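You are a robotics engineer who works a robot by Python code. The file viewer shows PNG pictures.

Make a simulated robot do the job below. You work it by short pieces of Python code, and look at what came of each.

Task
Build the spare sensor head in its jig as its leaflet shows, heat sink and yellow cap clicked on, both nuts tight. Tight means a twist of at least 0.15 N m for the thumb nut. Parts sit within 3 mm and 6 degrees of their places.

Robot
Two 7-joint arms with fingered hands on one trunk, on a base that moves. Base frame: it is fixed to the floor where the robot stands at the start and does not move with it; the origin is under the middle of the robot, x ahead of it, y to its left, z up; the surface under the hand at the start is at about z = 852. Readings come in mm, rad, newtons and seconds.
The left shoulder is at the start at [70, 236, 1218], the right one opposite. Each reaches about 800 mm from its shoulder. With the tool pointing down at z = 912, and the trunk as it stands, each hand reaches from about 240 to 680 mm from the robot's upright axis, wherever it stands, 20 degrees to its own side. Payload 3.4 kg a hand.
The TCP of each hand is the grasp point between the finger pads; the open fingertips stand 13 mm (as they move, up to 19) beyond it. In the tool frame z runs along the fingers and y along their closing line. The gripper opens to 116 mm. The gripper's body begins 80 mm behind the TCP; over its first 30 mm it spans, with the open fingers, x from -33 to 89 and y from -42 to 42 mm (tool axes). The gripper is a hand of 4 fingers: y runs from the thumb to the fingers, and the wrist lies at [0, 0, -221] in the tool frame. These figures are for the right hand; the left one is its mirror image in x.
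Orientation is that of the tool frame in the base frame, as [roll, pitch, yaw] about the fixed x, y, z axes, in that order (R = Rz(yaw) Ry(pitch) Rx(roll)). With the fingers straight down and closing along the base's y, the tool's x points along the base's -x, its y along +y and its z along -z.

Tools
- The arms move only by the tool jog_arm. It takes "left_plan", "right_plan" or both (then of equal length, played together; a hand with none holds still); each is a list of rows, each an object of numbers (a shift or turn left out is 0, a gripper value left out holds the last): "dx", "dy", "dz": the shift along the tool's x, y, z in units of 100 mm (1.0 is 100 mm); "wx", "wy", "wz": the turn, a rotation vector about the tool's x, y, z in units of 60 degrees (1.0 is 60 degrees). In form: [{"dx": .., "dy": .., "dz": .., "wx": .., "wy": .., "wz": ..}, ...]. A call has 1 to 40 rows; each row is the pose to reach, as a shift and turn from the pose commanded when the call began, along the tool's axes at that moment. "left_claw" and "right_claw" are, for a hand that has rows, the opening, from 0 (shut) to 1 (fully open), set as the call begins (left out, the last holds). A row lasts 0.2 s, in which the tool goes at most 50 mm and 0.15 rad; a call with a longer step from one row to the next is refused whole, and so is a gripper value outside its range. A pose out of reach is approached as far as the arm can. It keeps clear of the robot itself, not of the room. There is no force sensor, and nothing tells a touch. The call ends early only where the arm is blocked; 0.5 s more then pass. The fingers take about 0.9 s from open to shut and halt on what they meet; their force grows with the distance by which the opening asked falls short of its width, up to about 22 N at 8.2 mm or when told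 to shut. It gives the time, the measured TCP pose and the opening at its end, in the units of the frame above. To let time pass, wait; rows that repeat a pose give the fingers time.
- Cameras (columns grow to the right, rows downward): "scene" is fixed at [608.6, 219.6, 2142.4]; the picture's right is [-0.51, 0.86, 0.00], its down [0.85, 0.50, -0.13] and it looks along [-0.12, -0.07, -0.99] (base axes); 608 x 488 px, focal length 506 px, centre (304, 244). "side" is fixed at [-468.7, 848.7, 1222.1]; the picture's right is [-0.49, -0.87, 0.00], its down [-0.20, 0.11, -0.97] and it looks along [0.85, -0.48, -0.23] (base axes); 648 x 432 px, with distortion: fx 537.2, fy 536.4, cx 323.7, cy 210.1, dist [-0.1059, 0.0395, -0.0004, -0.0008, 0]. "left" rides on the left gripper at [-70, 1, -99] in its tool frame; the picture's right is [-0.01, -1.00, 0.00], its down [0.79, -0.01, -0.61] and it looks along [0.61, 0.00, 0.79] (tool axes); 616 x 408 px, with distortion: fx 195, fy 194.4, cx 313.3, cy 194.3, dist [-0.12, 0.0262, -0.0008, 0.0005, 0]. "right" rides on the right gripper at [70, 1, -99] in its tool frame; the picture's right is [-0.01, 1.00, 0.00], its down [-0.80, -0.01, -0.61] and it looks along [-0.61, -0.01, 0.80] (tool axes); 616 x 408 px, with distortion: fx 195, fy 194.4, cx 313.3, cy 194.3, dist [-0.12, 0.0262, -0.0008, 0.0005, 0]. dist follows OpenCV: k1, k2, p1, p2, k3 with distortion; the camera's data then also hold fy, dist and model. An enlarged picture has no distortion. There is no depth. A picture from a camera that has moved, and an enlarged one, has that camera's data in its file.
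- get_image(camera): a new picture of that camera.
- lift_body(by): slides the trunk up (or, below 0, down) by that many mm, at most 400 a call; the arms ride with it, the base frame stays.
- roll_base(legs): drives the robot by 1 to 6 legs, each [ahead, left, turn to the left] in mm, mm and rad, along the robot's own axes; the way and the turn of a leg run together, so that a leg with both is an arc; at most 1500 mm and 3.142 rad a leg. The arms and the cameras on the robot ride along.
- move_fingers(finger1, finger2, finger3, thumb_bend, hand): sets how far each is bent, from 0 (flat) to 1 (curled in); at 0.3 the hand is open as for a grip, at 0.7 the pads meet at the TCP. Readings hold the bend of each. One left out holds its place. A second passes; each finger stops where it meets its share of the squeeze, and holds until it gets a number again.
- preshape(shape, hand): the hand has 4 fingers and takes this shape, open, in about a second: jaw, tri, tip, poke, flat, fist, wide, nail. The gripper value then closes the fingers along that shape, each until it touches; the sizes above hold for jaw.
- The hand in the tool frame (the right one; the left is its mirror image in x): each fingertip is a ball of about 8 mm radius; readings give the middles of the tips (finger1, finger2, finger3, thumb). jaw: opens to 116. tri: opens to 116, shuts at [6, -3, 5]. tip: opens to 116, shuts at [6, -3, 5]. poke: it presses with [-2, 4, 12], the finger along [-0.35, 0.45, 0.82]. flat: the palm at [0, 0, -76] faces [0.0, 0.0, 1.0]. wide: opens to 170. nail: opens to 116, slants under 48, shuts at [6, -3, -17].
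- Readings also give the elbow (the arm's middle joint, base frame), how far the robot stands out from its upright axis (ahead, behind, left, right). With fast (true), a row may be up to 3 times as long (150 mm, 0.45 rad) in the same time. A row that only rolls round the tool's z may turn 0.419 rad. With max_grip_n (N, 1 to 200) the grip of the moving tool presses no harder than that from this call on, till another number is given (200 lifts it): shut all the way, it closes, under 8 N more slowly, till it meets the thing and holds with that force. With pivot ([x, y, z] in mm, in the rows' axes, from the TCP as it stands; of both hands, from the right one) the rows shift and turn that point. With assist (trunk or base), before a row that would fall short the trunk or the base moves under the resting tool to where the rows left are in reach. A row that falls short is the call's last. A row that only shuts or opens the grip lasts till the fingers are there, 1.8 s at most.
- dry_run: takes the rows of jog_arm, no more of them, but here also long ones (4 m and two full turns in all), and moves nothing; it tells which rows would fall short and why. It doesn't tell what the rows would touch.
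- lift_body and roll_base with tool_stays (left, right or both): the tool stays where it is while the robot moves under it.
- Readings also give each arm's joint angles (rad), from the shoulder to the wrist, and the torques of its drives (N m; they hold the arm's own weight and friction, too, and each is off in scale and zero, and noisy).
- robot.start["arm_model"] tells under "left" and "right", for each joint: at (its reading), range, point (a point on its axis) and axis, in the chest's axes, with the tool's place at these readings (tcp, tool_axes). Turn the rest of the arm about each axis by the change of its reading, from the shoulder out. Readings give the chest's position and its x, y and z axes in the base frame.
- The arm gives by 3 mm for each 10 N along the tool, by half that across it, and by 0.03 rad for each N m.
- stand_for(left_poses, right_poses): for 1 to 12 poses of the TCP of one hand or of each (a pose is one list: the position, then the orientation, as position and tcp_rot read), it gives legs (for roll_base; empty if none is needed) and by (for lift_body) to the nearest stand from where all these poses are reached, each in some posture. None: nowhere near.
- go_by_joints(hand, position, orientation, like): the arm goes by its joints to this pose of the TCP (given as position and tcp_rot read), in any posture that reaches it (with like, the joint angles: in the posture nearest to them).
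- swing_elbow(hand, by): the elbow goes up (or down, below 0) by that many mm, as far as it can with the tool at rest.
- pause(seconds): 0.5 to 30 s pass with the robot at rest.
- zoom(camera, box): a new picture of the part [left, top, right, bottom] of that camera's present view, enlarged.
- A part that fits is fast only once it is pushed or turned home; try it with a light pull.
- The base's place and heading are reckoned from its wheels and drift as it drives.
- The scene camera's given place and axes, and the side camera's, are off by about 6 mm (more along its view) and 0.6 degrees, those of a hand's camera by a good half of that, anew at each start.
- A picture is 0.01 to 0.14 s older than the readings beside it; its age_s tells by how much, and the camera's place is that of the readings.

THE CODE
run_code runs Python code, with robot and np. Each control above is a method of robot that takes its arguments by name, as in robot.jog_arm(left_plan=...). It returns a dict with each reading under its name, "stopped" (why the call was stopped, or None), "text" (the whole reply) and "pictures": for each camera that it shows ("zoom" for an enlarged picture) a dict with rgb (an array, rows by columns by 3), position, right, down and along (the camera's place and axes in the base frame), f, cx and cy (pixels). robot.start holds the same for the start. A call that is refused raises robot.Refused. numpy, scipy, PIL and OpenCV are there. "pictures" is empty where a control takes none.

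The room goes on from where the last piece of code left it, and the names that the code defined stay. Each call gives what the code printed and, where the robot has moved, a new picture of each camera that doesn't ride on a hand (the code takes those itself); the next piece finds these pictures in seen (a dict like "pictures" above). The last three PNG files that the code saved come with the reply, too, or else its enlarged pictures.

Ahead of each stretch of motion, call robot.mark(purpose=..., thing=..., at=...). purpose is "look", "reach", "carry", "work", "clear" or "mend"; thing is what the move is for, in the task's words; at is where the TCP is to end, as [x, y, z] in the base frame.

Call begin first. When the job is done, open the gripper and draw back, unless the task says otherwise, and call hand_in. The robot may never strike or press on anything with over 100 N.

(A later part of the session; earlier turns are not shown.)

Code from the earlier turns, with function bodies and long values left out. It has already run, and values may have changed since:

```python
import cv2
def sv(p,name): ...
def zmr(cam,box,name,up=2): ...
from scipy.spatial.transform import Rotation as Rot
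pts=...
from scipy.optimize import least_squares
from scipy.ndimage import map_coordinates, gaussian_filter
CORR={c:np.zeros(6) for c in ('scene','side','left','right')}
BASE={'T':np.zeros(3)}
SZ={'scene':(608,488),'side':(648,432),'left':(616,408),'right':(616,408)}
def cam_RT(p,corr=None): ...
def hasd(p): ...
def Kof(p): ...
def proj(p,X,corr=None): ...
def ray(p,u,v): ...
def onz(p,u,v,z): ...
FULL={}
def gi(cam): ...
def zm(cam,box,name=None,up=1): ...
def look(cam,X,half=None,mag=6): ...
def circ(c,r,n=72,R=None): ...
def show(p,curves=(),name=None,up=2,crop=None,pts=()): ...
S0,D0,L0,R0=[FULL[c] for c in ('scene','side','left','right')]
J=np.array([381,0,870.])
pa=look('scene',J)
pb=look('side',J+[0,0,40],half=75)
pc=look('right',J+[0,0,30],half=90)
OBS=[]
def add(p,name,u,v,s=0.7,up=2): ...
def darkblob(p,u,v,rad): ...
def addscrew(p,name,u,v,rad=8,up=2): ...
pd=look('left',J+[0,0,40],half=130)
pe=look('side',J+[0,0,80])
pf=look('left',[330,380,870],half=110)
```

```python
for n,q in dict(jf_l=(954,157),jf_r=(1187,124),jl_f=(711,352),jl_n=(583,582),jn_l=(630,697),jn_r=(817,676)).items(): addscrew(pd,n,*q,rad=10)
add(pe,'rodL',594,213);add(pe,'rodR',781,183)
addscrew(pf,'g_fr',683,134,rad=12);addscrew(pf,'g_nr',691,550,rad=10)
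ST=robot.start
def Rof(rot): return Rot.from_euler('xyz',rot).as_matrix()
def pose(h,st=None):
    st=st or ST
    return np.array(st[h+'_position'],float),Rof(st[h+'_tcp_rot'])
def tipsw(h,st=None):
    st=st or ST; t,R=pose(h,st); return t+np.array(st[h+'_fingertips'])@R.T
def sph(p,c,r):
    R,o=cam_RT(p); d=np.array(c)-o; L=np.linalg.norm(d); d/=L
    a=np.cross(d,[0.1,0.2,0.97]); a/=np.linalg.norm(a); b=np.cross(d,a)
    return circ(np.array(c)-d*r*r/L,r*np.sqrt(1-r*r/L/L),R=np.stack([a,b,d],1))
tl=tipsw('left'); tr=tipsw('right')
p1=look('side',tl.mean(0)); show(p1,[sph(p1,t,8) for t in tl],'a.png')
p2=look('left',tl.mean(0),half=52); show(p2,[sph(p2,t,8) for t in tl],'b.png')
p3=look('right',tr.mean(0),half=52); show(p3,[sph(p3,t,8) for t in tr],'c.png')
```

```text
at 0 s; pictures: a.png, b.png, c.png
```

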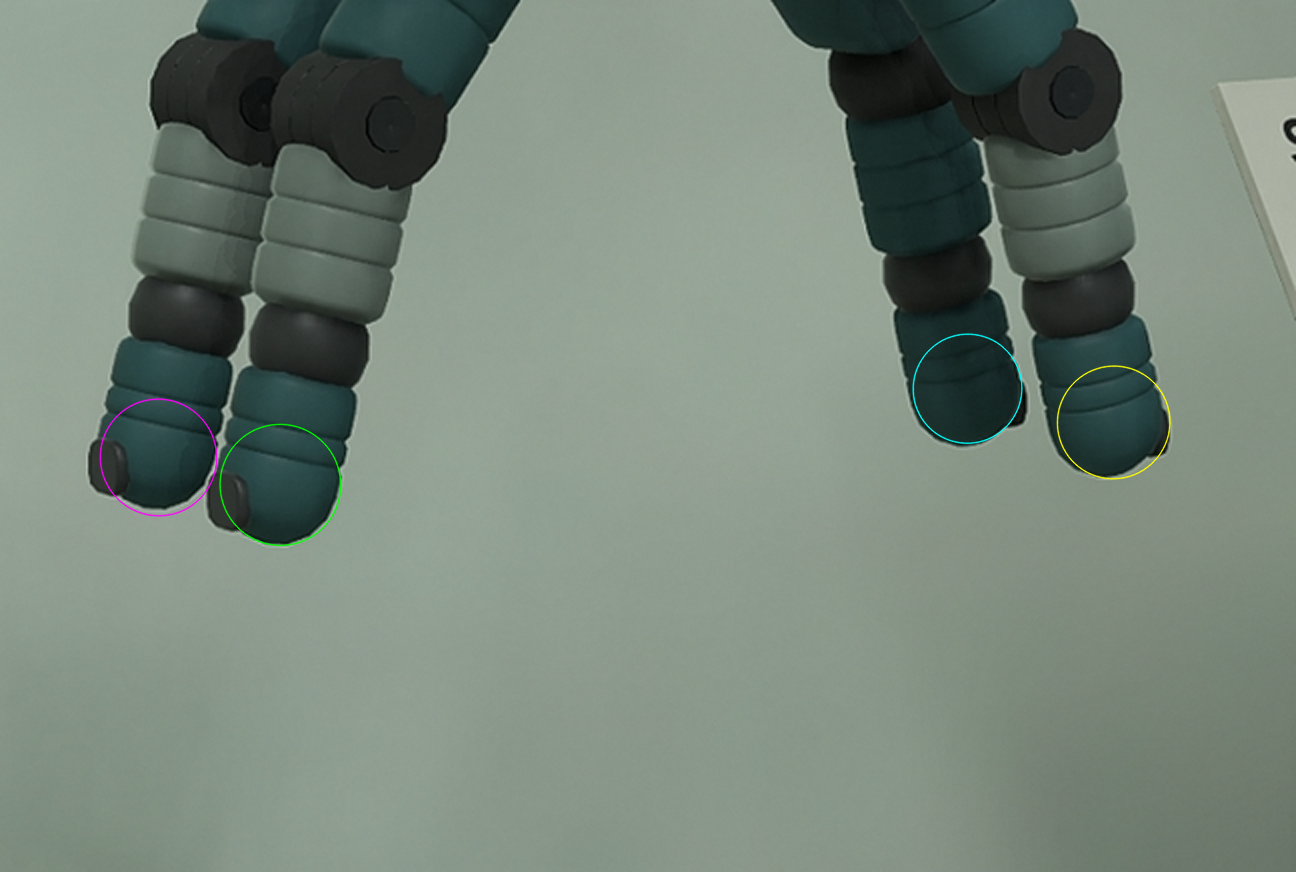

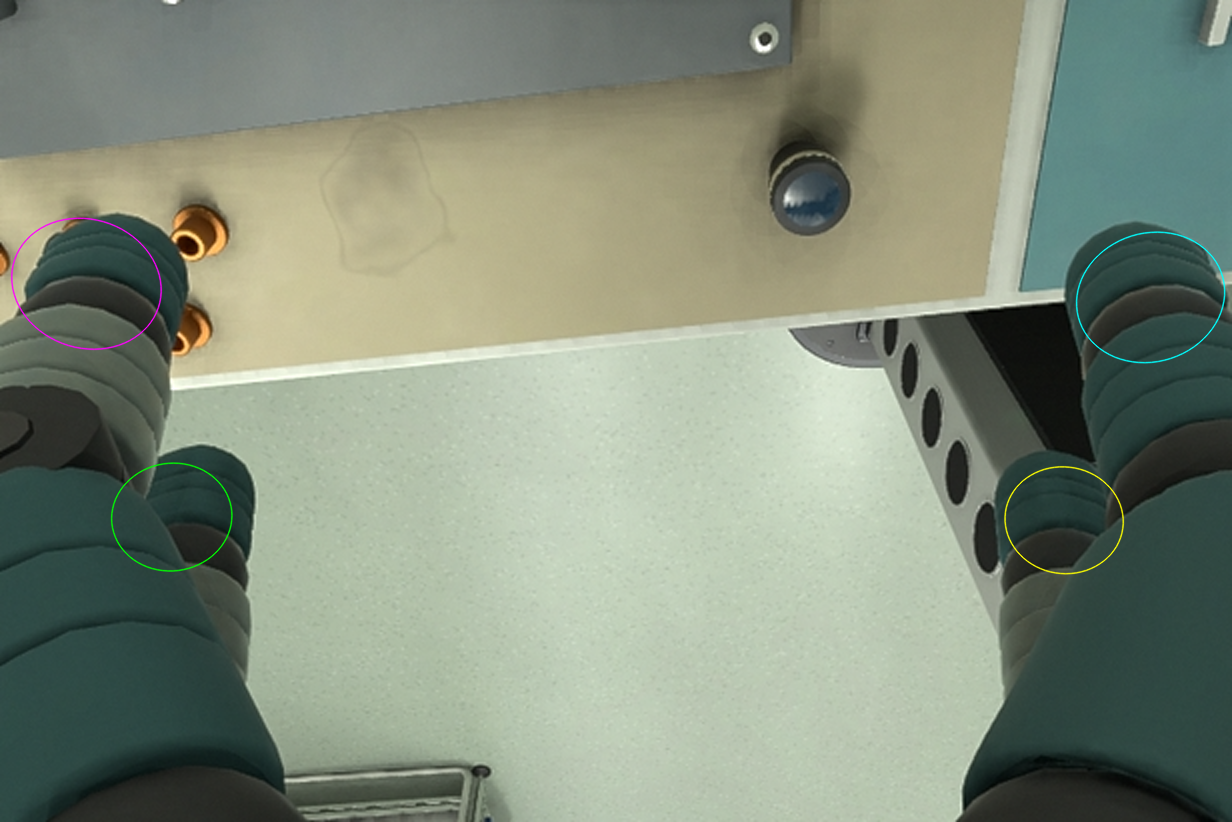

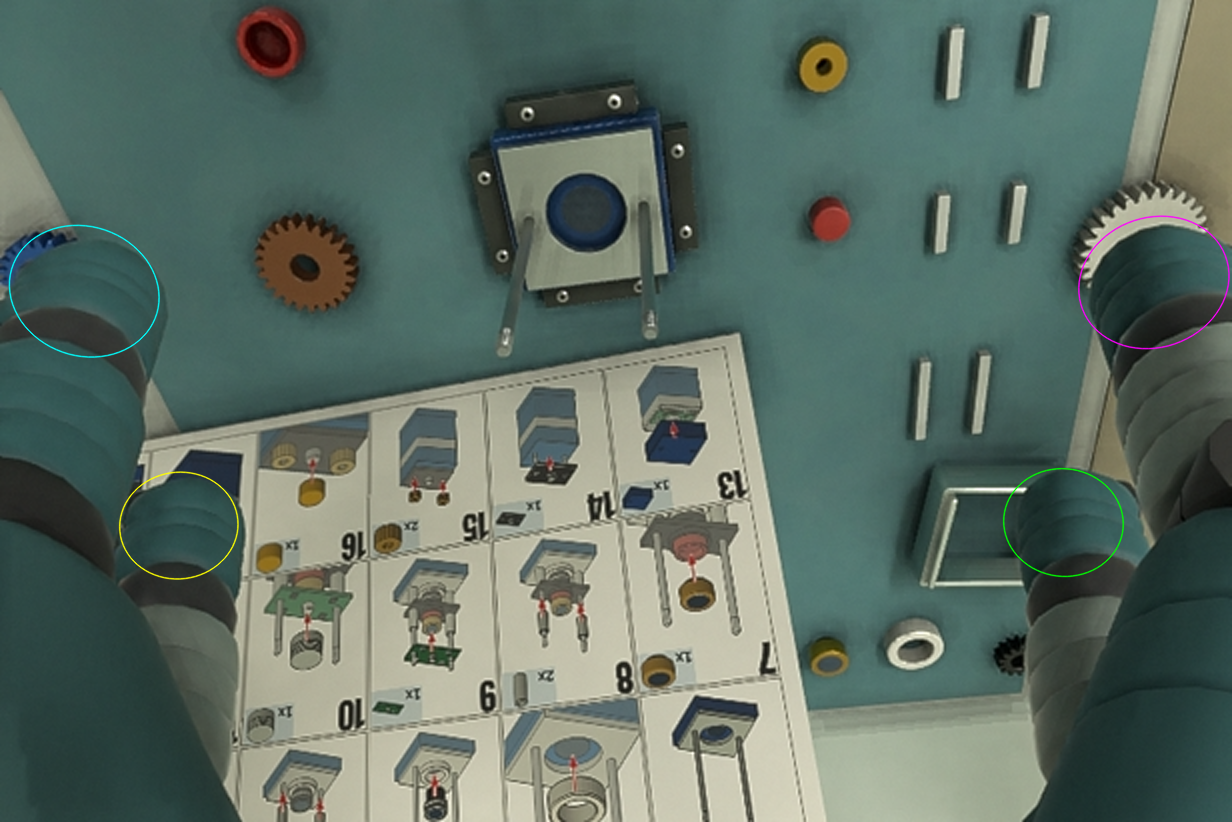

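```python
def grad_img(p,s=0.8):
    k=('g',s)
    if k not in p:
        im=np.sqrt(p['rgb'].astype(np.float32)+4)*12
        p[k]=cv2.GaussianBlur(im,(0,0),s)
    return p[k]
def edges(p,q,nrm,w,pol=None,s=0.8):
    im=grad_img(p,s); t=np.arange(-w-1,w+1.01,0.25)
    P=q[:,None,:]+t[None,:,None]*nrm[:,None,:]
    tg=np.stack([-nrm[:,1],nrm[:,0]],1)
    prof=0
    for a in (-1,0,1):
        Q=(P+a*tg[:,None,:]).astype(np.float32)
        prof=prof+np.stack([map_coordinates(im[...,c],[Q[...,1],Q[...,0]],order=1,mode='nearest') for c in range(3)],-1)/3
    g=(prof[:,4:]-prof[:,:-4]); tt=t[2:-2]
    m=np.linalg.norm(g,axis=2) if pol is None else np.maximum(g@(np.array(pol,float)/np.linalg.norm(pol)),0)
    sc=m*np.exp(-0.5*(tt/(w*0.9))**2)
    i=np.clip(sc.argmax(1),1,len(tt)-2); ar=np.arange(len(q))
    a,b,c=m[ar,i-1],m[ar,i],m[ar,i+1]; den=a-2*b+c
    off=tt[i]+np.where(den<-1e-6,np.clip(0.5*(a-c)/np.where(den<-1e-6,den,-1),-1,1),0)*0.25
    ok=(q[:,0]>2)&(q[:,1]>2)&(q[:,0]<im.shape[1]-3)&(q[:,1]<im.shape[0]-3)&(np.abs(off)<w-0.3)
    return off,b*ok
def fit(items,x0,ws=(6,4,2.5,2),prior=None,thr=4,vis=None,up=2,fs=0.5):
    """items: list of (picture, fn(x)->(N,3) points, fn tangents via neighbours pts2, pol)"""
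    x=np.array(x0,float); x0=x.copy()
    for w in ws:
        data=[]
        for it in items:
            p,fn=it[0],it[1]; pol=it[2] if len(it)>2 else None
            P,T=fn(x); q=proj(p,P); tg=proj(p,P+0.05*T)-q; tg/=np.linalg.norm(tg,axis=1,keepdims=True)+1e-12
            nrm=np.stack([tg[:,1],-tg[:,0]],1)
            if pol is not None:
                cq=proj(p,it[3](x)) if len(it)>3 else q.mean(0)
                nrm*=np.sign(((q-cq)*nrm).sum(1))[:,None]
            off,st=edges(p,q,nrm,w,pol)
            wt=np.clip(st/ (3*thr),0,1)*(st>thr)
            data.append((p,fn,q+off[:,None]*nrm,nrm,wt))
        def res(x):
            r=[((proj(p,fn(x)[0])-e)*n).sum(1)*wt for p,fn,e,n,wt in data]
            if prior is not None: r.append((x-x0)/np.array(prior,float))
            return np.concatenate(r)
        sol=least_squares(res,x,loss='cauchy',f_scale=max(fs,w/5),x_scale='jac'); x=sol.x
    info=[]
    for p,fn,e,n,wt in data:
        r=((proj(p,fn(x)[0])-e)*n).sum(1); g=(wt>0)&(np.abs(r)<1)
        info.append((int(g.sum()),len(r),round(float(np.sqrt((r[g]**2).mean())) if g.any() else -1,2)))
    fit.data=data; fit.info=info
    return x
def arc(c,r,a0=0,a1=360,n=60,R=None):
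    a=np.radians(np.linspace(a0,a1,n,endpoint=(a1-a0)%360!=0)); P=np.stack([np.cos(a),np.sin(a),0*a],1); T=np.stack([-np.sin(a),np.cos(a),0*a],1)
    if R is not None: P=P@R.T; T=T@R.T
    return np.array(c,float)+r*P,T
def seg(a,b,n=20):
    a=np.array(a,float);b=np.array(b,float); t=np.linspace(0,1,n)[:,None]
    return a+(b-a)*t,np.tile((b-a)/np.linalg.norm(b-a),(n,1))
def cat(*L): return np.concatenate([l[0] for l in L]),np.concatenate([l[1] for l in L])
def spharc(p,c,r,a0,a1,n=30):
    R,o=cam_RT(p); d=np.array(c)-o; L=np.linalg.norm(d); d=d/L
    a=R[:,0]-d*(R[:,0]@d); a/=np.linalg.norm(a); b=np.cross(d,a)   # angle 0 = right, 90 = down in the picture
    return arc(np.array(c)-d*r*r/L,r*np.sqrt(1-r*r/L/L),a0,a1,n,np.stack([a,b,d],1))
def fit_tip(p,c,a0,a1,start=(0,0),r=8.0,ws=(10,6,3,2)):
    R,o=cam_RT(p); d=np.array(c)-o; L=np.linalg.norm(d); d/=L; a=R[:,0]-d*(R[:,0]@d); a/=np.linalg.norm(a); b=np.cross(d,a)
    x=fit([(p,lambda x:spharc(p,c+a*x[0]+b*x[1],r,a0,a1))],start,ws=ws,thr=2)
    cc=c+a*x[0]+b*x[1]; return cc,x
TIPOBS=[]
nomL=np.array([[-19,66.2,5.2],[19,66.2,5.2],[19,-66.2,5.2],[-19,-66.2,5.2]]); nomR=nomL*[-1,1,1]
tl=pose('left')[0]+nomL@pose('left')[1].T; tr=pose('right')[0]+nomR@pose('right')[1].T
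for p,tt,rngs,name in ((p1,tl,[(20,120),(0,120),(55,190),(55,190)],'a.png'),(p2,tl,[(260,370),(250,370),(170,290),(170,290)],'b.png'),(p3,tr,[(170,290),(170,290),(250,370),(280,370)],'c.png')):
    cv=[];pp=[]
    for i in range(4):
        st={id(p1):(0,0),id(p2):(2.5 if i<2 else -1,-1.5),id(p3):(0.8,1)}[id(p)]
        cc,x=fit_tip(p,tt[i],*rngs[i],start=st); print(name,i,x,fit.info); cv.append(sph(p,cc,8)); pp+=list(fit.data[0][2])
        TIPOBS.append((p,tt[i],proj(p,cc)))
    show(p,cv,name,pts=pp)
```

```text
a.png 0 [-0.38 -0.24] [(30, 30, 0.21)]
a.png 1 [-0.83 -0.37] [(29, 30, 0.19)]
a.png 2 [-1.14 -0.04] [(28, 30, 0.23)]
a.png 3 [-0.57  0.11] [(28, 30, 0.22)]
b.png 0 [ 3.42 -0.79] [(25, 30, 0.33)]
b.png 1 [ 2.77 -2.84] [(30, 30, 0.37)]
b.png 2 [-1.48 -2.64] [(28, 30, 0.34)]
b.png 3 [-2.   -0.57] [(25, 30, 0.3)]
c.png 0 [1.11 0.73] [(28, 30, 0.4)]
c.png 1 [1.63 0.32] [(30, 30, 0.49)]
c.png 2 [1.48 0.97] [(27, 30, 0.33)]
c.png 3 [1.05 1.42] [(30, 30, 0.19)]
at 0 s; pictures: a.png, b.png, c.png
```

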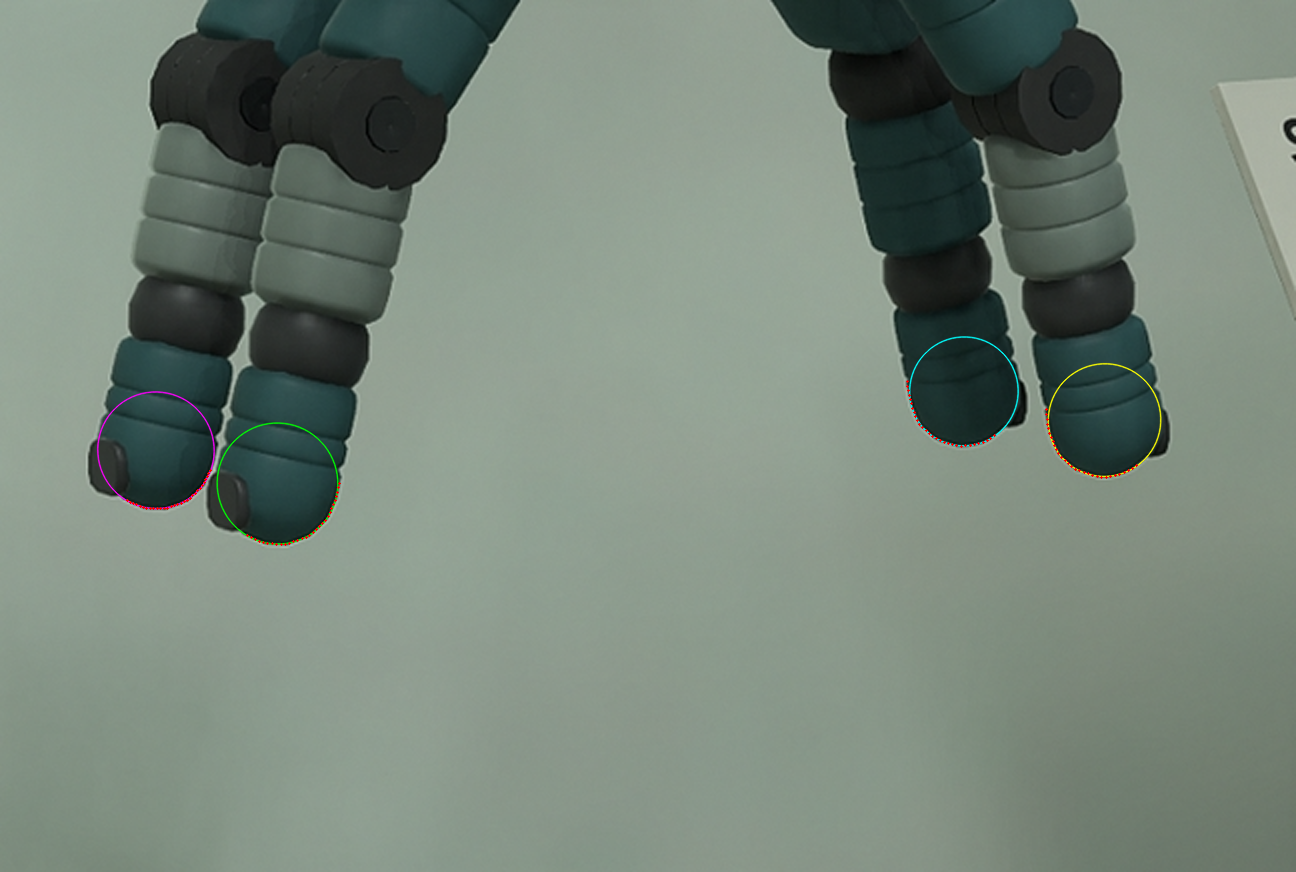

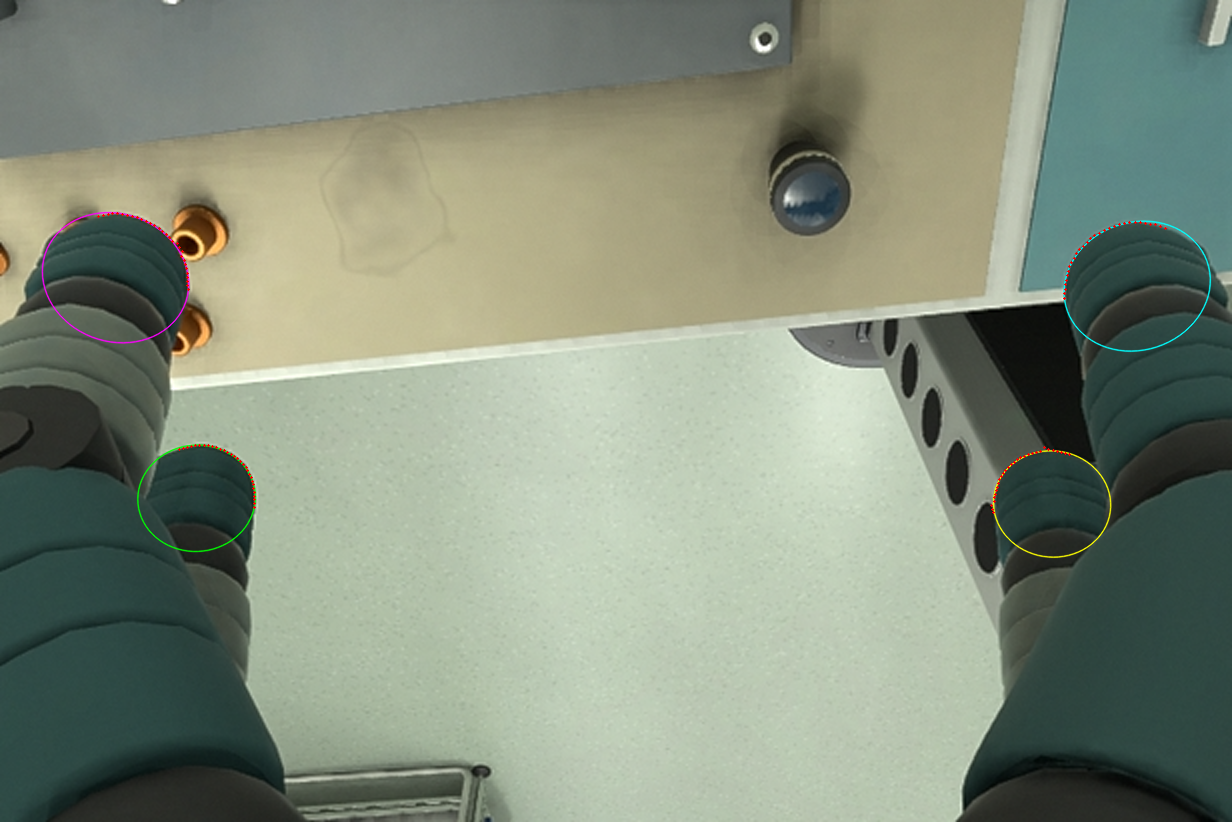

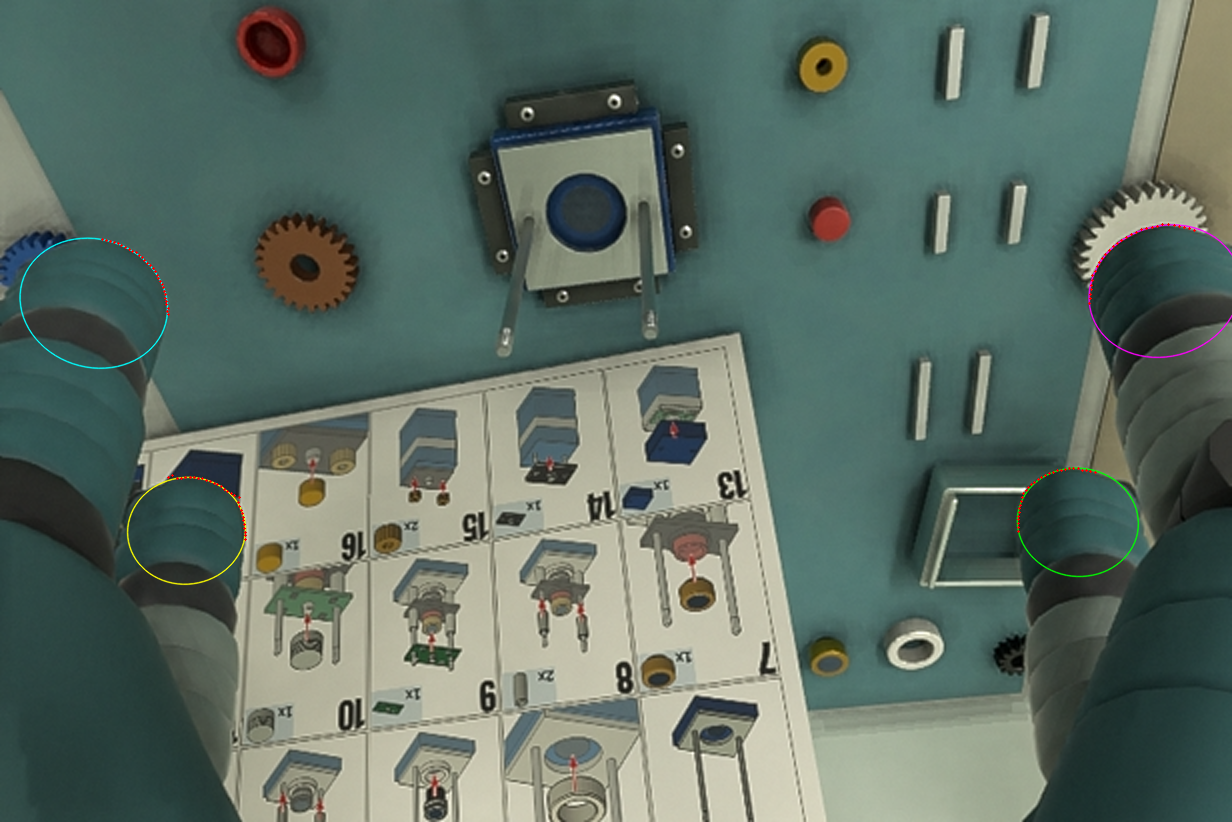

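```python
LM={}
def triang(rays):
    A=np.zeros((3,3));b=np.zeros(3)
    for o,d in rays:
        M=np.eye(3)-np.outer(d,d);A+=M;b+=M@o
    return np.linalg.solve(A+1e-9*np.eye(3),b)
PRI={'scene':[3.5,3.5,8,.007,.007,.007],'side':[3.5,3.5,8,.007,.007,.007],'left':[2,2,4,.004,.004,.004],'right':[2,2,4,.004,.004,.004]}
def BA(verbose=True):
    names=sorted({o[1] for o in OBS}); X0=[]
    for n in names:
        if n in LM: X0.append(LM[n]); continue
        rs=[ray(o[0],o[2],o[3]) for o in OBS if o[1]==n]
        X0.append(triang(rs) if len({o[0]['cam'] for o in OBS if o[1]==n})>1 else rs[0][0]+rs[0][1]*(865-rs[0][0][2])/rs[0][1][2])
    X0=np.array(X0); cams=list(CORR); idx={n:i for i,n in enumerate(names)}
    groups={}
    for p,n,u,v,s in OBS: groups.setdefault(id(p),[p,[],[],[]]); g=groups[id(p)]; g[1].append(idx[n]); g[2].append((u,v)); g[3].append(s)
    def res(x):
        C={c:x[6*i:6*i+6] for i,c in enumerate(cams)}; X=x[24:].reshape(-1,3); r=[]
        for p,ii,uv,s in groups.values(): r.append(((proj(p,X[ii],C[p['cam']])-np.array(uv))/np.array(s)[:,None]).ravel())
        for p,P,uv in TIPOBS:
            L=np.linalg.norm(P-p['position']); r.append((proj(p,P,C[p['cam']])-uv)/(0.3*p['f']/L))
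        for c in cams: r.append(C[c]/np.array(PRI[c]))
        for pre in ('j','g_'):
            z=np.array([X[idx[n],2] for n in names if n.startswith(pre)]); r.append((z-z.mean())/0.1)
        r.append([(X[idx['rodL'],2]-X[idx['rodR'],2])/0.1]); r.append(((X-X0)/100).ravel())
        return np.concatenate(r)
    x0=np.concatenate([CORR[c] for c in cams]+[X0.ravel()])
    sol=least_squares(res,x0,x_scale='jac',loss='soft_l1',f_scale=2); x=sol.x
    for i,c in enumerate(cams): CORR[c]=x[6*i:6*i+6].copy()
    for n in names: LM[n]=x[24:].reshape(-1,3)[idx[n]].copy()
    cov=np.linalg.inv(sol.jac.T@sol.jac); sd=np.sqrt(np.diag(cov))
    if verbose:
        for i,c in enumerate(cams): print(c,CORR[c][:3],np.degrees(CORR[c][3:]),'sd',sd[6*i:6*i+3],np.degrees(sd[6*i+3:6*i+6]))
        for n in names: print(n,LM[n],sd[24+3*idx[n]:27+3*idx[n]],[(o[0]['cam'][:2],round(float(np.linalg.norm(proj(o[0],LM[n])-o[2:4])),1)) for o in OBS if o[1]==n])
        print('tips',[round(float(np.linalg.norm(proj(p,P)-uv)*np.linalg.norm(P-p['position'])/p['f']),2) for p,P,uv in TIPOBS])
BA()
G=dict(g_fr=onz(S0,399,272,870),g_nr=onz(S0,413,237,870),g_fl=onz(S0,506,316,870),g_nl=onz(S0,519,282,870))
def mosaic(ims,cols=4,name=None):
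    h=max(i.shape[0] for i in ims); w=max(i.shape[1] for i in ims); rows=(len(ims)+cols-1)//cols
    M=np.zeros((rows*h,cols*w,3),np.uint8)
    for k,i in enumerate(ims): M[k//cols*h:k//cols*h+i.shape[0],k%cols*w:k%cols*w+i.shape[1]]=i
    if name: sv(M,name)
    return M
def patch(p,X,r=30,up=4,curves=()):
    u,v=proj(p,X); im=show(p,list(curves),up=up); im=cv2.copyMakeBorder(im,r*up,r*up,r*up,r*up,cv2.BORDER_CONSTANT)
    u=int(np.clip(round((u+.5)*up),0,p['rgb'].shape[1]*up)); v=int(np.clip(round((v+.5)*up),0,p['rgb'].shape[0]*up))
    return im[v:v+2*r*up,u:u+2*r*up]
GP={};ims=[]
for cam in SZ:
    for n,X in G.items():
        p=look(cam,X); GP[cam,n]=p; ims.append(patch(p,X,curves=[X]))
mosaic(ims,4,'a.png')
```

```text
scene [ -2.79  -2.03 -10.31] [ 0.07 -0.26 -0.21] sd [2.76 2.53 2.92] [0.11 0.13 0.14]
side [ 0.16  0.77 -3.26] [ 0.02  0.04 -0.05] sd [1.88 2.06 2.43] [0.13 0.12 0.08]
left [-1.01  1.65 -5.48] [-0.19  0.1  -0.05] sd [0.28 0.35 0.27] [0.13 0.08 0.08]
right [-1.27 -0.9  -0.12] [-0.02 -0.08  0.23] sd [0.41 0.3  0.25] [0.11 0.14 0.09]
g_fr [397.65 364.87 865.07] [ 3.5   7.72 69.22] [('le', 0.0)]
g_nr [303.12 353.08 865.07] [15.6  10.09 69.22] [('le', 0.0)]
jf_l [425.2   15.37 863.09] [0.79 0.74 0.79] [('sc', 0.1), ('le', 0.1)]
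jf_r [430.21 -24.33 863.1 ] [0.82 0.81 0.8 ] [('sc', 0.1), ('ri', 0.1), ('le', 0.1)]
jl_f [396.11  37.93 863.07] [0.74 0.68 0.79] [('sc', 0.1), ('ri', 0.1), ('si', 0.4), ('le', 0.0)]
jl_n [356.34  32.88 863.09] [0.71 0.66 0.79] [('sc', 0.1), ('ri', 0.1), ('si', 0.3), ('le', 0.1)]
jn_l [333.74   3.85 863.08] [0.71 0.69 0.79] [('sc', 0.1), ('ri', 0.1), ('si', 0.2), ('le', 0.1)]
jn_r [338.77 -35.88 863.09] [0.73 0.75 0.8 ] [('sc', 0.1), ('ri', 0.0), ('si', 0.1), ('le', 0.0)]
jr_f [407.58 -53.42 863.09] [0.81 0.83 0.8 ] [('sc', 0.1), ('ri', 0.1)]
jr_n [367.77 -58.36 863.09] [0.78 0.83 0.8 ] [('ri', 0.0)]
rodL [378.35  16.92 995.64] [0.62 0.52 0.65] [('sc', 0.4), ('ri', 0.4), ('si', 0.8)]
rodR [385.08 -37.59 995.6 ] [0.66 0.59 0.65] [('sc', 0.2), ('ri', 0.3), ('si', 0.5)]
tips [0.12, 0.31, 0.14, 0.43, 0.28, 0.48, 0.36, 0.4, 0.23, 0.5, 0.15, 0.34]
at 0 s; pictures: a.png
```

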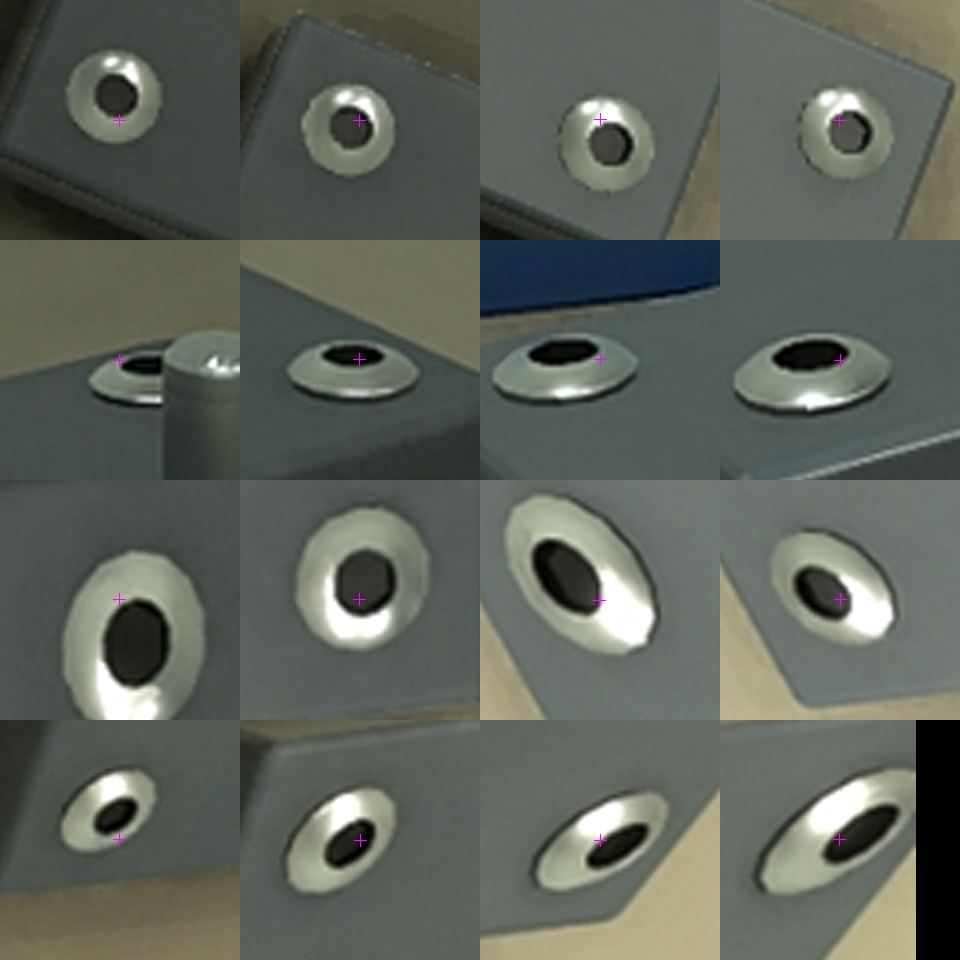

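```python
OBS[:]=[o for o in OBS if not o[1].startswith('g_')]; LM.pop('g_fr');LM.pop('g_nr')
pos={'scene':[(117,96),(351,127),(610,145),(850,132)],'side':[None,(352,355),(563,352),(809,354)],'left':[(136,643),(364,582),(566,576),(822,592)],'right':[(116,816),(349,843),(617,846),(862,834)]}
for r_,cam in enumerate(SZ):
    for c_,(n,X) in enumerate(G.items()):
        q=pos[cam][c_]
        if q is None: continue
        p=GP[cam,n]; u,v=proj(p,X); u=u+(q[0]-c_*240-120)/4; v=v+(q[1]-r_*240-120)/4
        b=darkblob(p,u,v,15 if cam in('left','right') else 11)
        if b is None or np.hypot(b[0]-u,b[1]-v)>1.5: print('manual',cam,n); b=(u,v)
        add(p,n,b[0],b[1],0.5,1)
BA()
LC=dict(TL=onz(S0,259,280,1050),TR=onz(S0,69,213,1050),BL=onz(S0,287,233,857),BR=onz(S0,137,181,857))
ims=[];LP={}
for cam in ('scene','side','right'):
    for n,X in LC.items():
        p=look(cam,X); LP[cam,n]=p; ims.append(patch(p,X,r=80,up=2,curves=[X]))
mosaic(ims,4,'a.png')
```

```text
manual scene g_fl
manual scene g_nl
manual right g_nl
scene [ -2.82  -2.45 -10.92] [ 0.06 -0.27 -0.18] sd [2.21 2.33 0.86] [0.11 0.1  0.07]
side [ 1.31  1.3  -4.82] [ 0.04 -0.03 -0.11] sd [1.29 1.34 1.28] [0.08 0.08 0.05]
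left [-0.94  1.86 -5.59] [-0.11  0.08 -0.02] sd [0.21 0.27 0.22] [0.09 0.05 0.06]
right [-0.99 -0.91 -0.17] [-0.04 -0.17  0.29] sd [0.19 0.24 0.24] [0.08 0.05 0.05]
g_fl [361.61 653.43 869.44] [0.54 0.46 0.36] [('sc', 0.3), ('si', 0.2), ('le', 0.3), ('ri', 0.3)]
g_fr [397.72 365.15 869.42] [0.38 0.27 0.34] [('sc', 0.0), ('le', 0.1), ('ri', 0.2)]
g_nl [268.27 641.7  869.45] [0.54 0.41 0.35] [('sc', 0.2), ('si', 0.1), ('le', 0.3), ('ri', 0.1)]
g_nr [304.26 353.36 869.41] [0.38 0.22 0.33] [('sc', 0.4), ('si', 0.1), ('le', 0.2), ('ri', 0.2)]
jf_l [425.34  15.01 863.16] [0.53 0.31 0.45] [('sc', 0.1), ('le', 0.0)]
jf_r [430.33 -24.72 863.17] [0.56 0.3  0.46] [('sc', 0.2), ('ri', 0.1), ('le', 0.1)]
jl_f [396.25  37.61 863.13] [0.5  0.25 0.45] [('sc', 0.1), ('ri', 0.2), ('si', 0.5), ('le', 0.1)]
jl_n [356.45  32.6  863.15] [0.49 0.23 0.45] [('sc', 0.1), ('ri', 0.1), ('si', 0.2), ('le', 0.1)]
jn_l [333.81   3.59 863.14] [0.51 0.24 0.45] [('sc', 0.1), ('ri', 0.1), ('si', 0.4), ('le', 0.1)]
jn_r [338.82 -36.15 863.15] [0.54 0.26 0.46] [('sc', 0.2), ('ri', 0.1), ('si', 0.3), ('le', 0.1)]
jr_f [407.64 -53.78 863.15] [0.59 0.3  0.46] [('sc', 0.0), ('ri', 0.0)]
jr_n [367.79 -58.66 863.15] [0.6  0.33 0.46] [('ri', 0.0)]
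rodL [378.42  16.7  995.83] [0.45 0.26 0.41] [('sc', 0.3), ('ri', 0.4), ('si', 0.9)]
rodR [385.13 -37.81 995.8 ] [0.51 0.28 0.41] [('sc', 0.3), ('ri', 0.5), ('si', 0.5)]
tips [0.15, 0.28, 0.05, 0.46, 0.27, 0.49, 0.33, 0.5, 0.31, 0.46, 0.17, 0.25]
at 0 s; pictures: a.png
```

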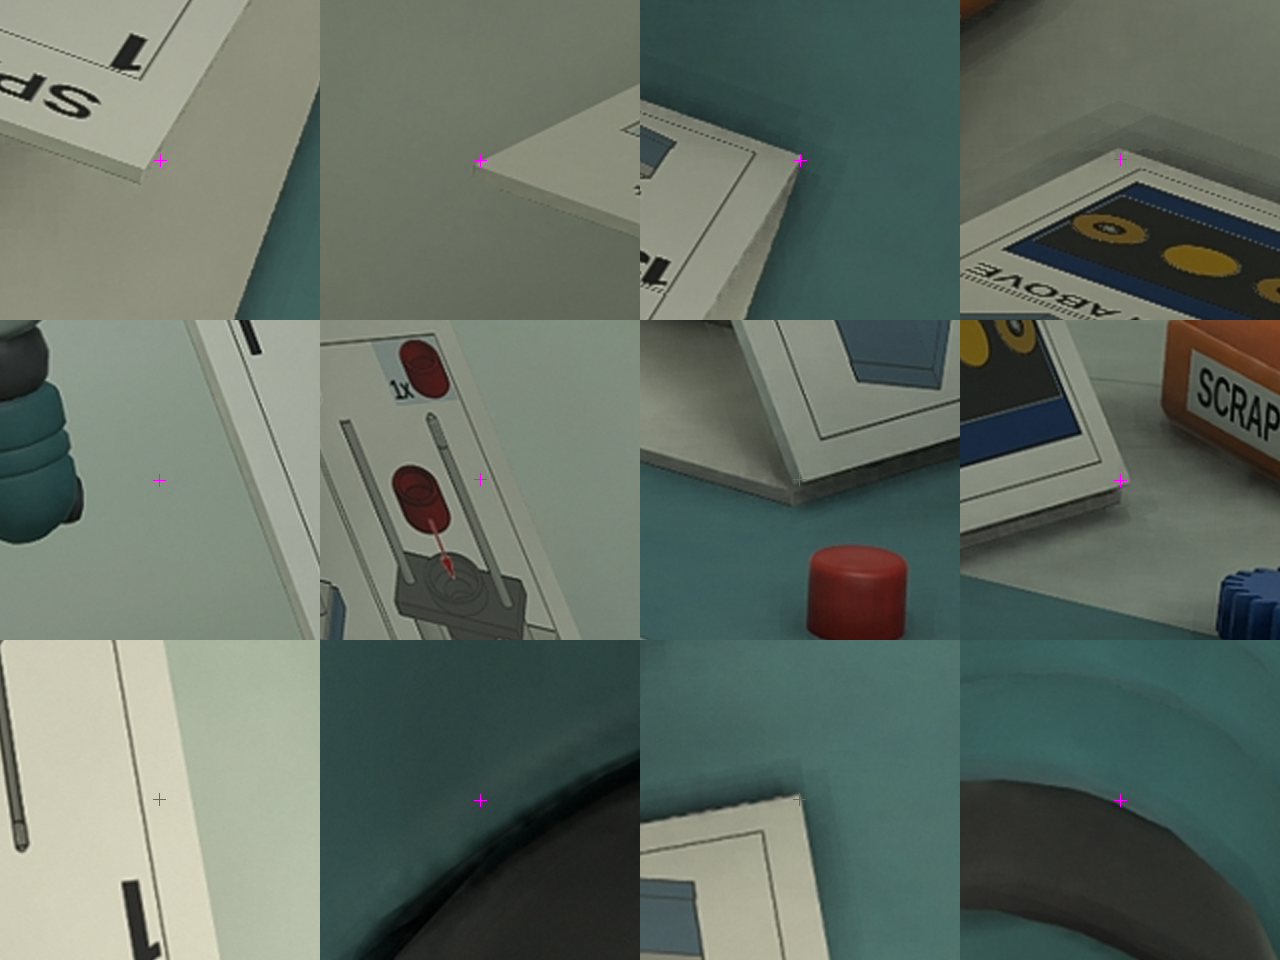

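```python
TL=triang([ray(S0,257.5,281),ray(D0,376.5,129.5)]); TR=triang([ray(S0,69,213),ray(D0,468.5,122)]); print(TL,TR,LC)
for n,(u,v) in dict(standL=(263,303),standR=(109,249),c1=(568,251),c2=(490,470),e=(212,105),e2=(390,180),back1=(0,255),back2=(305,388)).items(): print(n,onz(S0,u,v,852))
JC=(LM['rodL']+LM['rodR'])/2; d=LM['rodL']-LM['rodR']; JA=np.arctan2(-d[0],d[1]); print(JC,np.degrees(JA),np.linalg.norm(d))
def Rz(a): return Rot.from_euler('z',a).as_matrix()
def rect(c,a,hx,hy,sides=(0,1,2,3),n=16,m=0.85):
    R=Rz(a); C=[np.array(c,float)+R@np.array([sx*hx,sy*hy,0]) for sx,sy in ((1,-1),(1,1),(-1,1),(-1,-1))]
    L=[]
    for i in sides:
        a_,b_=C[i],C[(i+1)%4]; mid=(a_+b_)/2; L.append(seg(mid+(a_-mid)*m,mid+(b_-mid)*m,n))
    return cat(*L)
def rectp(c,a,hx,hy):
    R=Rz(a); return np.array([np.array(c,float)+R@np.array([sx*hx,sy*hy,0]) for sx,sy in ((1,-1),(1,1),(-1,1),(-1,-1),(1,-1))])
def vline(p,c,r,z0,z1,side,n=20):
    R,o=cam_RT(p); d=np.array(c[:2])-o[:2]; L=np.linalg.norm(d); d=d/L; t=np.array([-d[1],d[0]])
    q=np.array(c[:2])+side*r*np.sqrt(1-(r/L)**2)*t-d*r*r/L
    return seg([*q,z0],[*q,z1],n)
def vsil(p,c,r,z0,z1,n=20): return cat(vline(p,c,r,z0,z1,1,n),vline(p,c,r,z0,z1,-1,n))
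its=[(p,lambda x:cat(rect(x[:3],x[3],x[4],x[5]),arc(x[:3],x[6]))) for p in (pa,pb,pc,pd)]
x=fit(its,[JC[0],JC[1],872,JA,35,35,19],ws=(6,4,2.5,2)); print('plate',x,np.degrees(x[3]),fit.info); PL=x
for nme in ('rodL','rodR'):
    its=[(p,lambda x,p=p:vsil(p,x[:2],x[2],880,975)) for p in (pb,pc,pe)]
    x=fit(its,[*LM[nme][:2],3],ws=(4,2.5,2)); print(nme,x,fit.info)
for p,nm in ((pa,'a.png'),(pb,'b.png'),(pc,'c.png')):
    show(p,[rectp(PL[:3],PL[3],PL[4],PL[5]),circ(PL[:3],PL[6]),rectp([*PL[:2],PL[2]-5],PL[3],PL[4],PL[5]),circ([*PL[:2],PL[2]-5],PL[6]),circ(LM['rodL'],3),circ(LM['rodR'],3)],nm)
```

```text
[ 603.57   97.7  1117.  ] [ 688.99 -303.26 1122.42] {'TL': array([ 599.66,   91.66, 1050.  ]), 'TR': array([ 687.46, -349.41, 1050.  ]), 'BL': array([456.93,  69.03, 857.  ]), 'BR': array([ 538.86, -342.24,  857.  ])}
standL [642.94 108.54 852.  ]
standR [ 727.42 -307.82  852.  ]
c1 [127.43 717.91 852.  ]
c2 [707.07 795.87 852.  ]
e [ 259.18 -285.19  852.  ]
e2 [196.61 229.85 852.  ]
back1 [ 884.55 -542.92  852.  ]
back2 [769.86 308.23 852.  ]
[381.78 -10.56 995.82] 7.009988804413734 54.92746853920036
plate [382.05 -10.47 872.96   0.12  35.43  35.47  19.47] 7.086620580600111 [(122, 124, 0.27), (109, 124, 0.36), (119, 124, 0.27), (111, 124, 0.3)]
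rodL [378.68  16.81   2.78] [(36, 40, 0.36), (37, 40, 0.28), (35, 40, 0.29)]
rodR [385.53 -37.92   2.77] [(34, 40, 0.36), (35, 40, 0.35), (35, 40, 0.37)]
at 0 s; pictures: a.png, b.png, c.png
```

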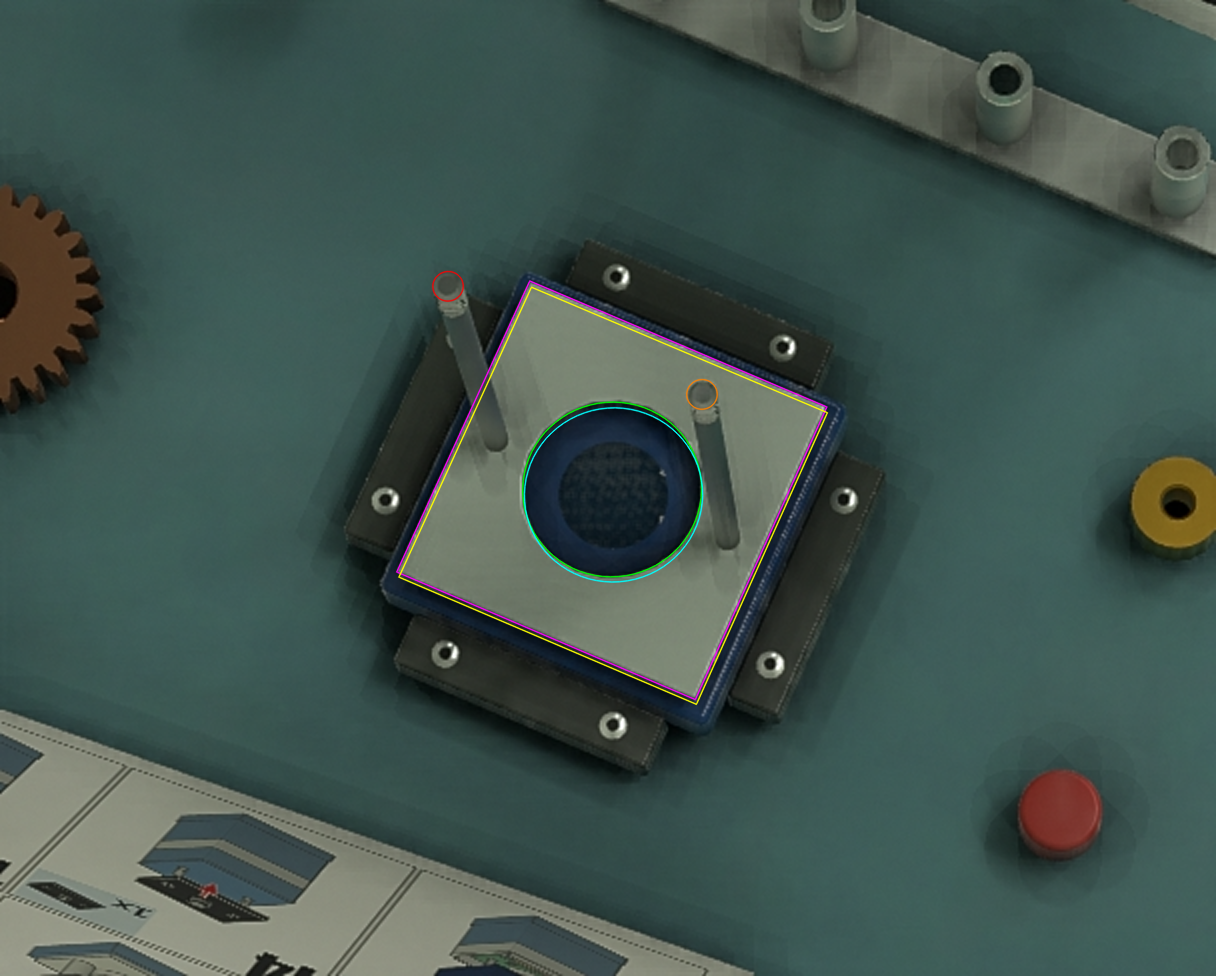

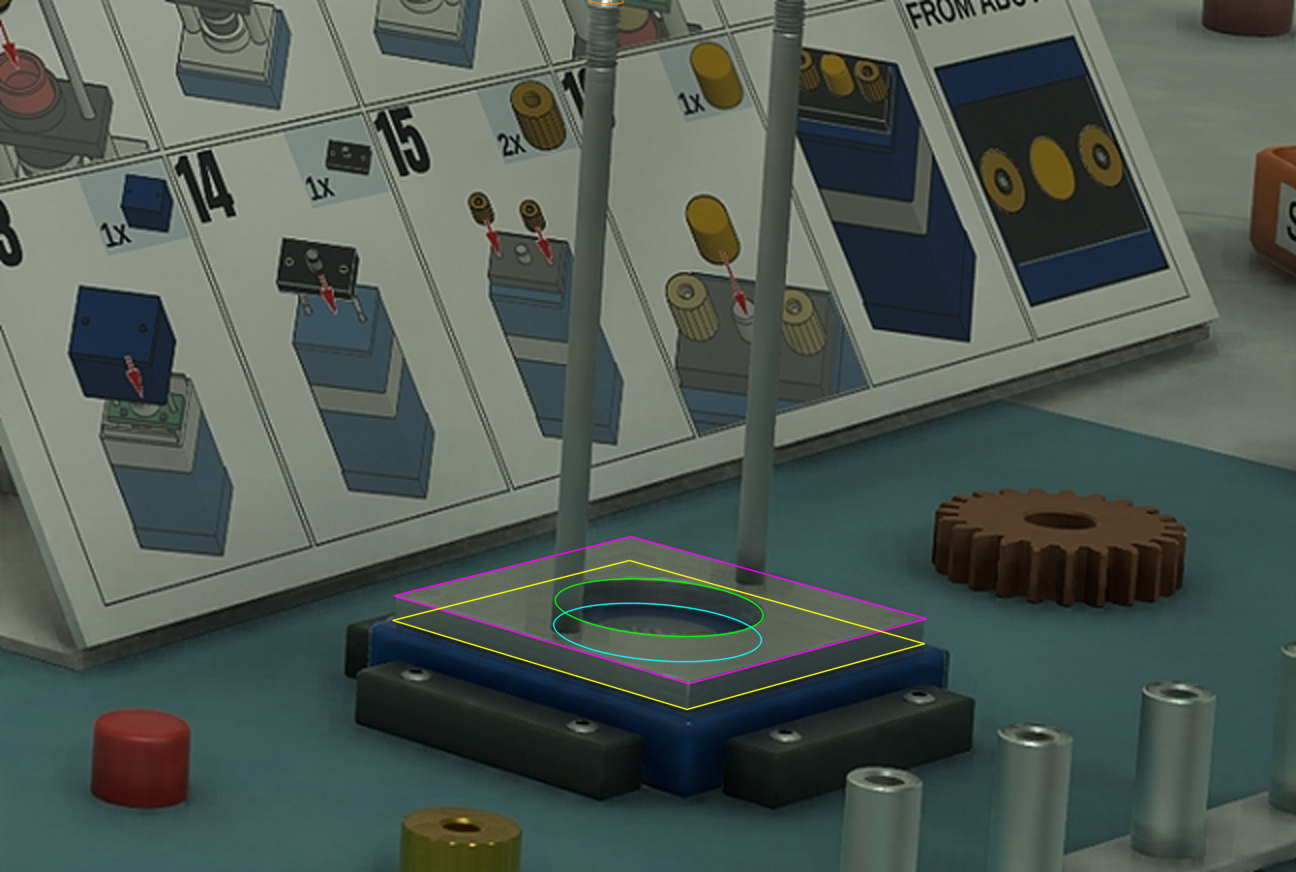

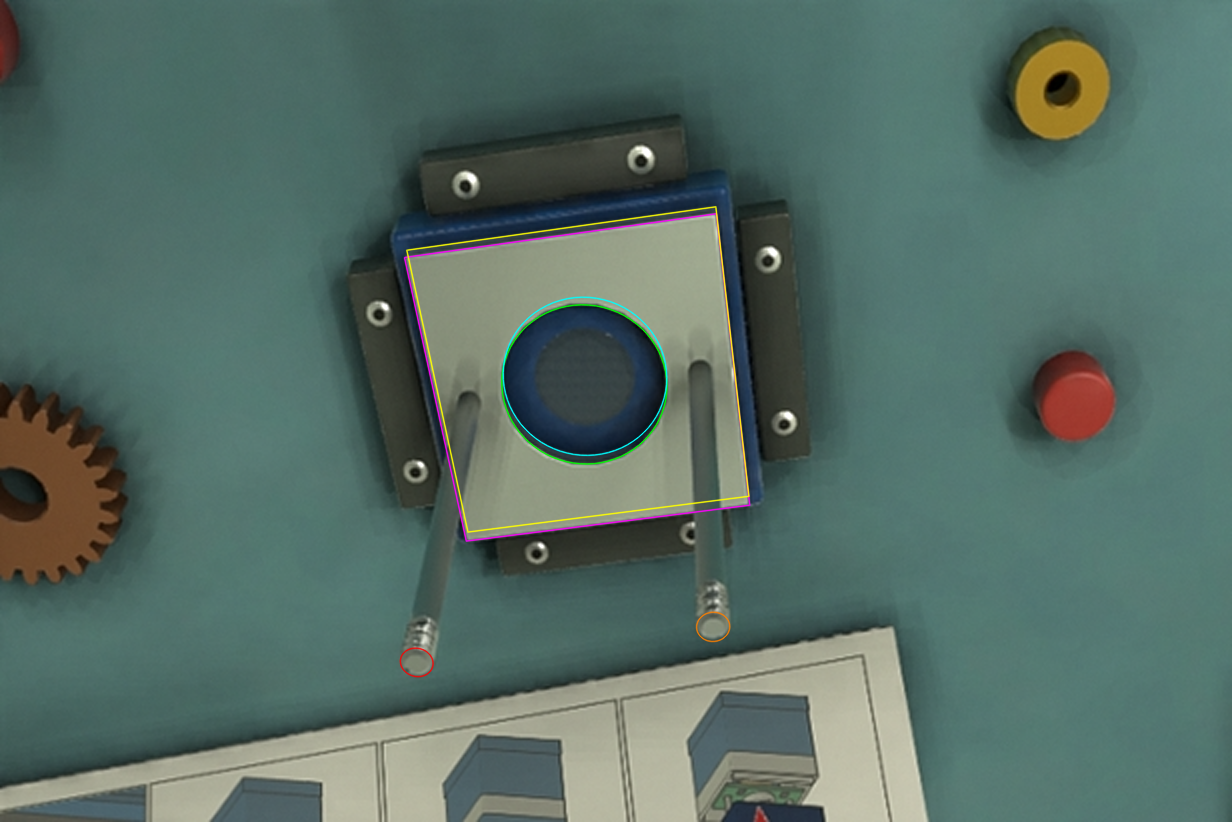

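```python
JC=np.array([382.05,-10.5,873.0]); JA=np.radians(7.1); JU=np.array([np.cos(JA),np.sin(JA),0]); JV=np.array([-np.sin(JA),np.cos(JA),0])
P0={k:onz(S0,*v) for k,v in pts.items()}
P0['sp2']=P0['sp1']+(P0['sp4']-P0['sp1'])/3; P0['sp3']=P0['sp1']+2*(P0['sp4']-P0['sp1'])/3
V={}
def ortho(p,c,half,res=0.1,a=0):
    n=int(2*half/res); g=(np.arange(n)-(n-1)/2)*res
    # picture up = +x (turned by a), picture left = +y
    X=-g[:,None]+0*g[None,:]; Y=-g[None,:]+0*g[:,None]
    W=np.stack([X,Y,0*X],-1)@Rz(a).T+np.array(c,float); q=proj(p,W).astype(np.float32)
    return cv2.remap(p['rgb'],q[...,0],q[...,1],cv2.INTER_CUBIC)
for grp,nm in ((['ring','lens','red','brass'],'a.png'),(['sink','nut1','nut2','cap'],'b.png'),(['sp1','sp2','sp3','sp4'],'c.png')):
    ims=[]
    for cam in ('scene','side','right'):
        for k in grp:
            c_=cam
            if cam=='right' and k in('lens',): c_='left'
            p=look(c_,P0[k]); V[c_,k]=p; ims.append(patch(p,P0[k]-[0,0,6],r=80,up=2,curves=[P0[k]]))
    mosaic(ims,4,nm)
```

```text
at 0 s; pictures: a.png, b.png, c.png
```

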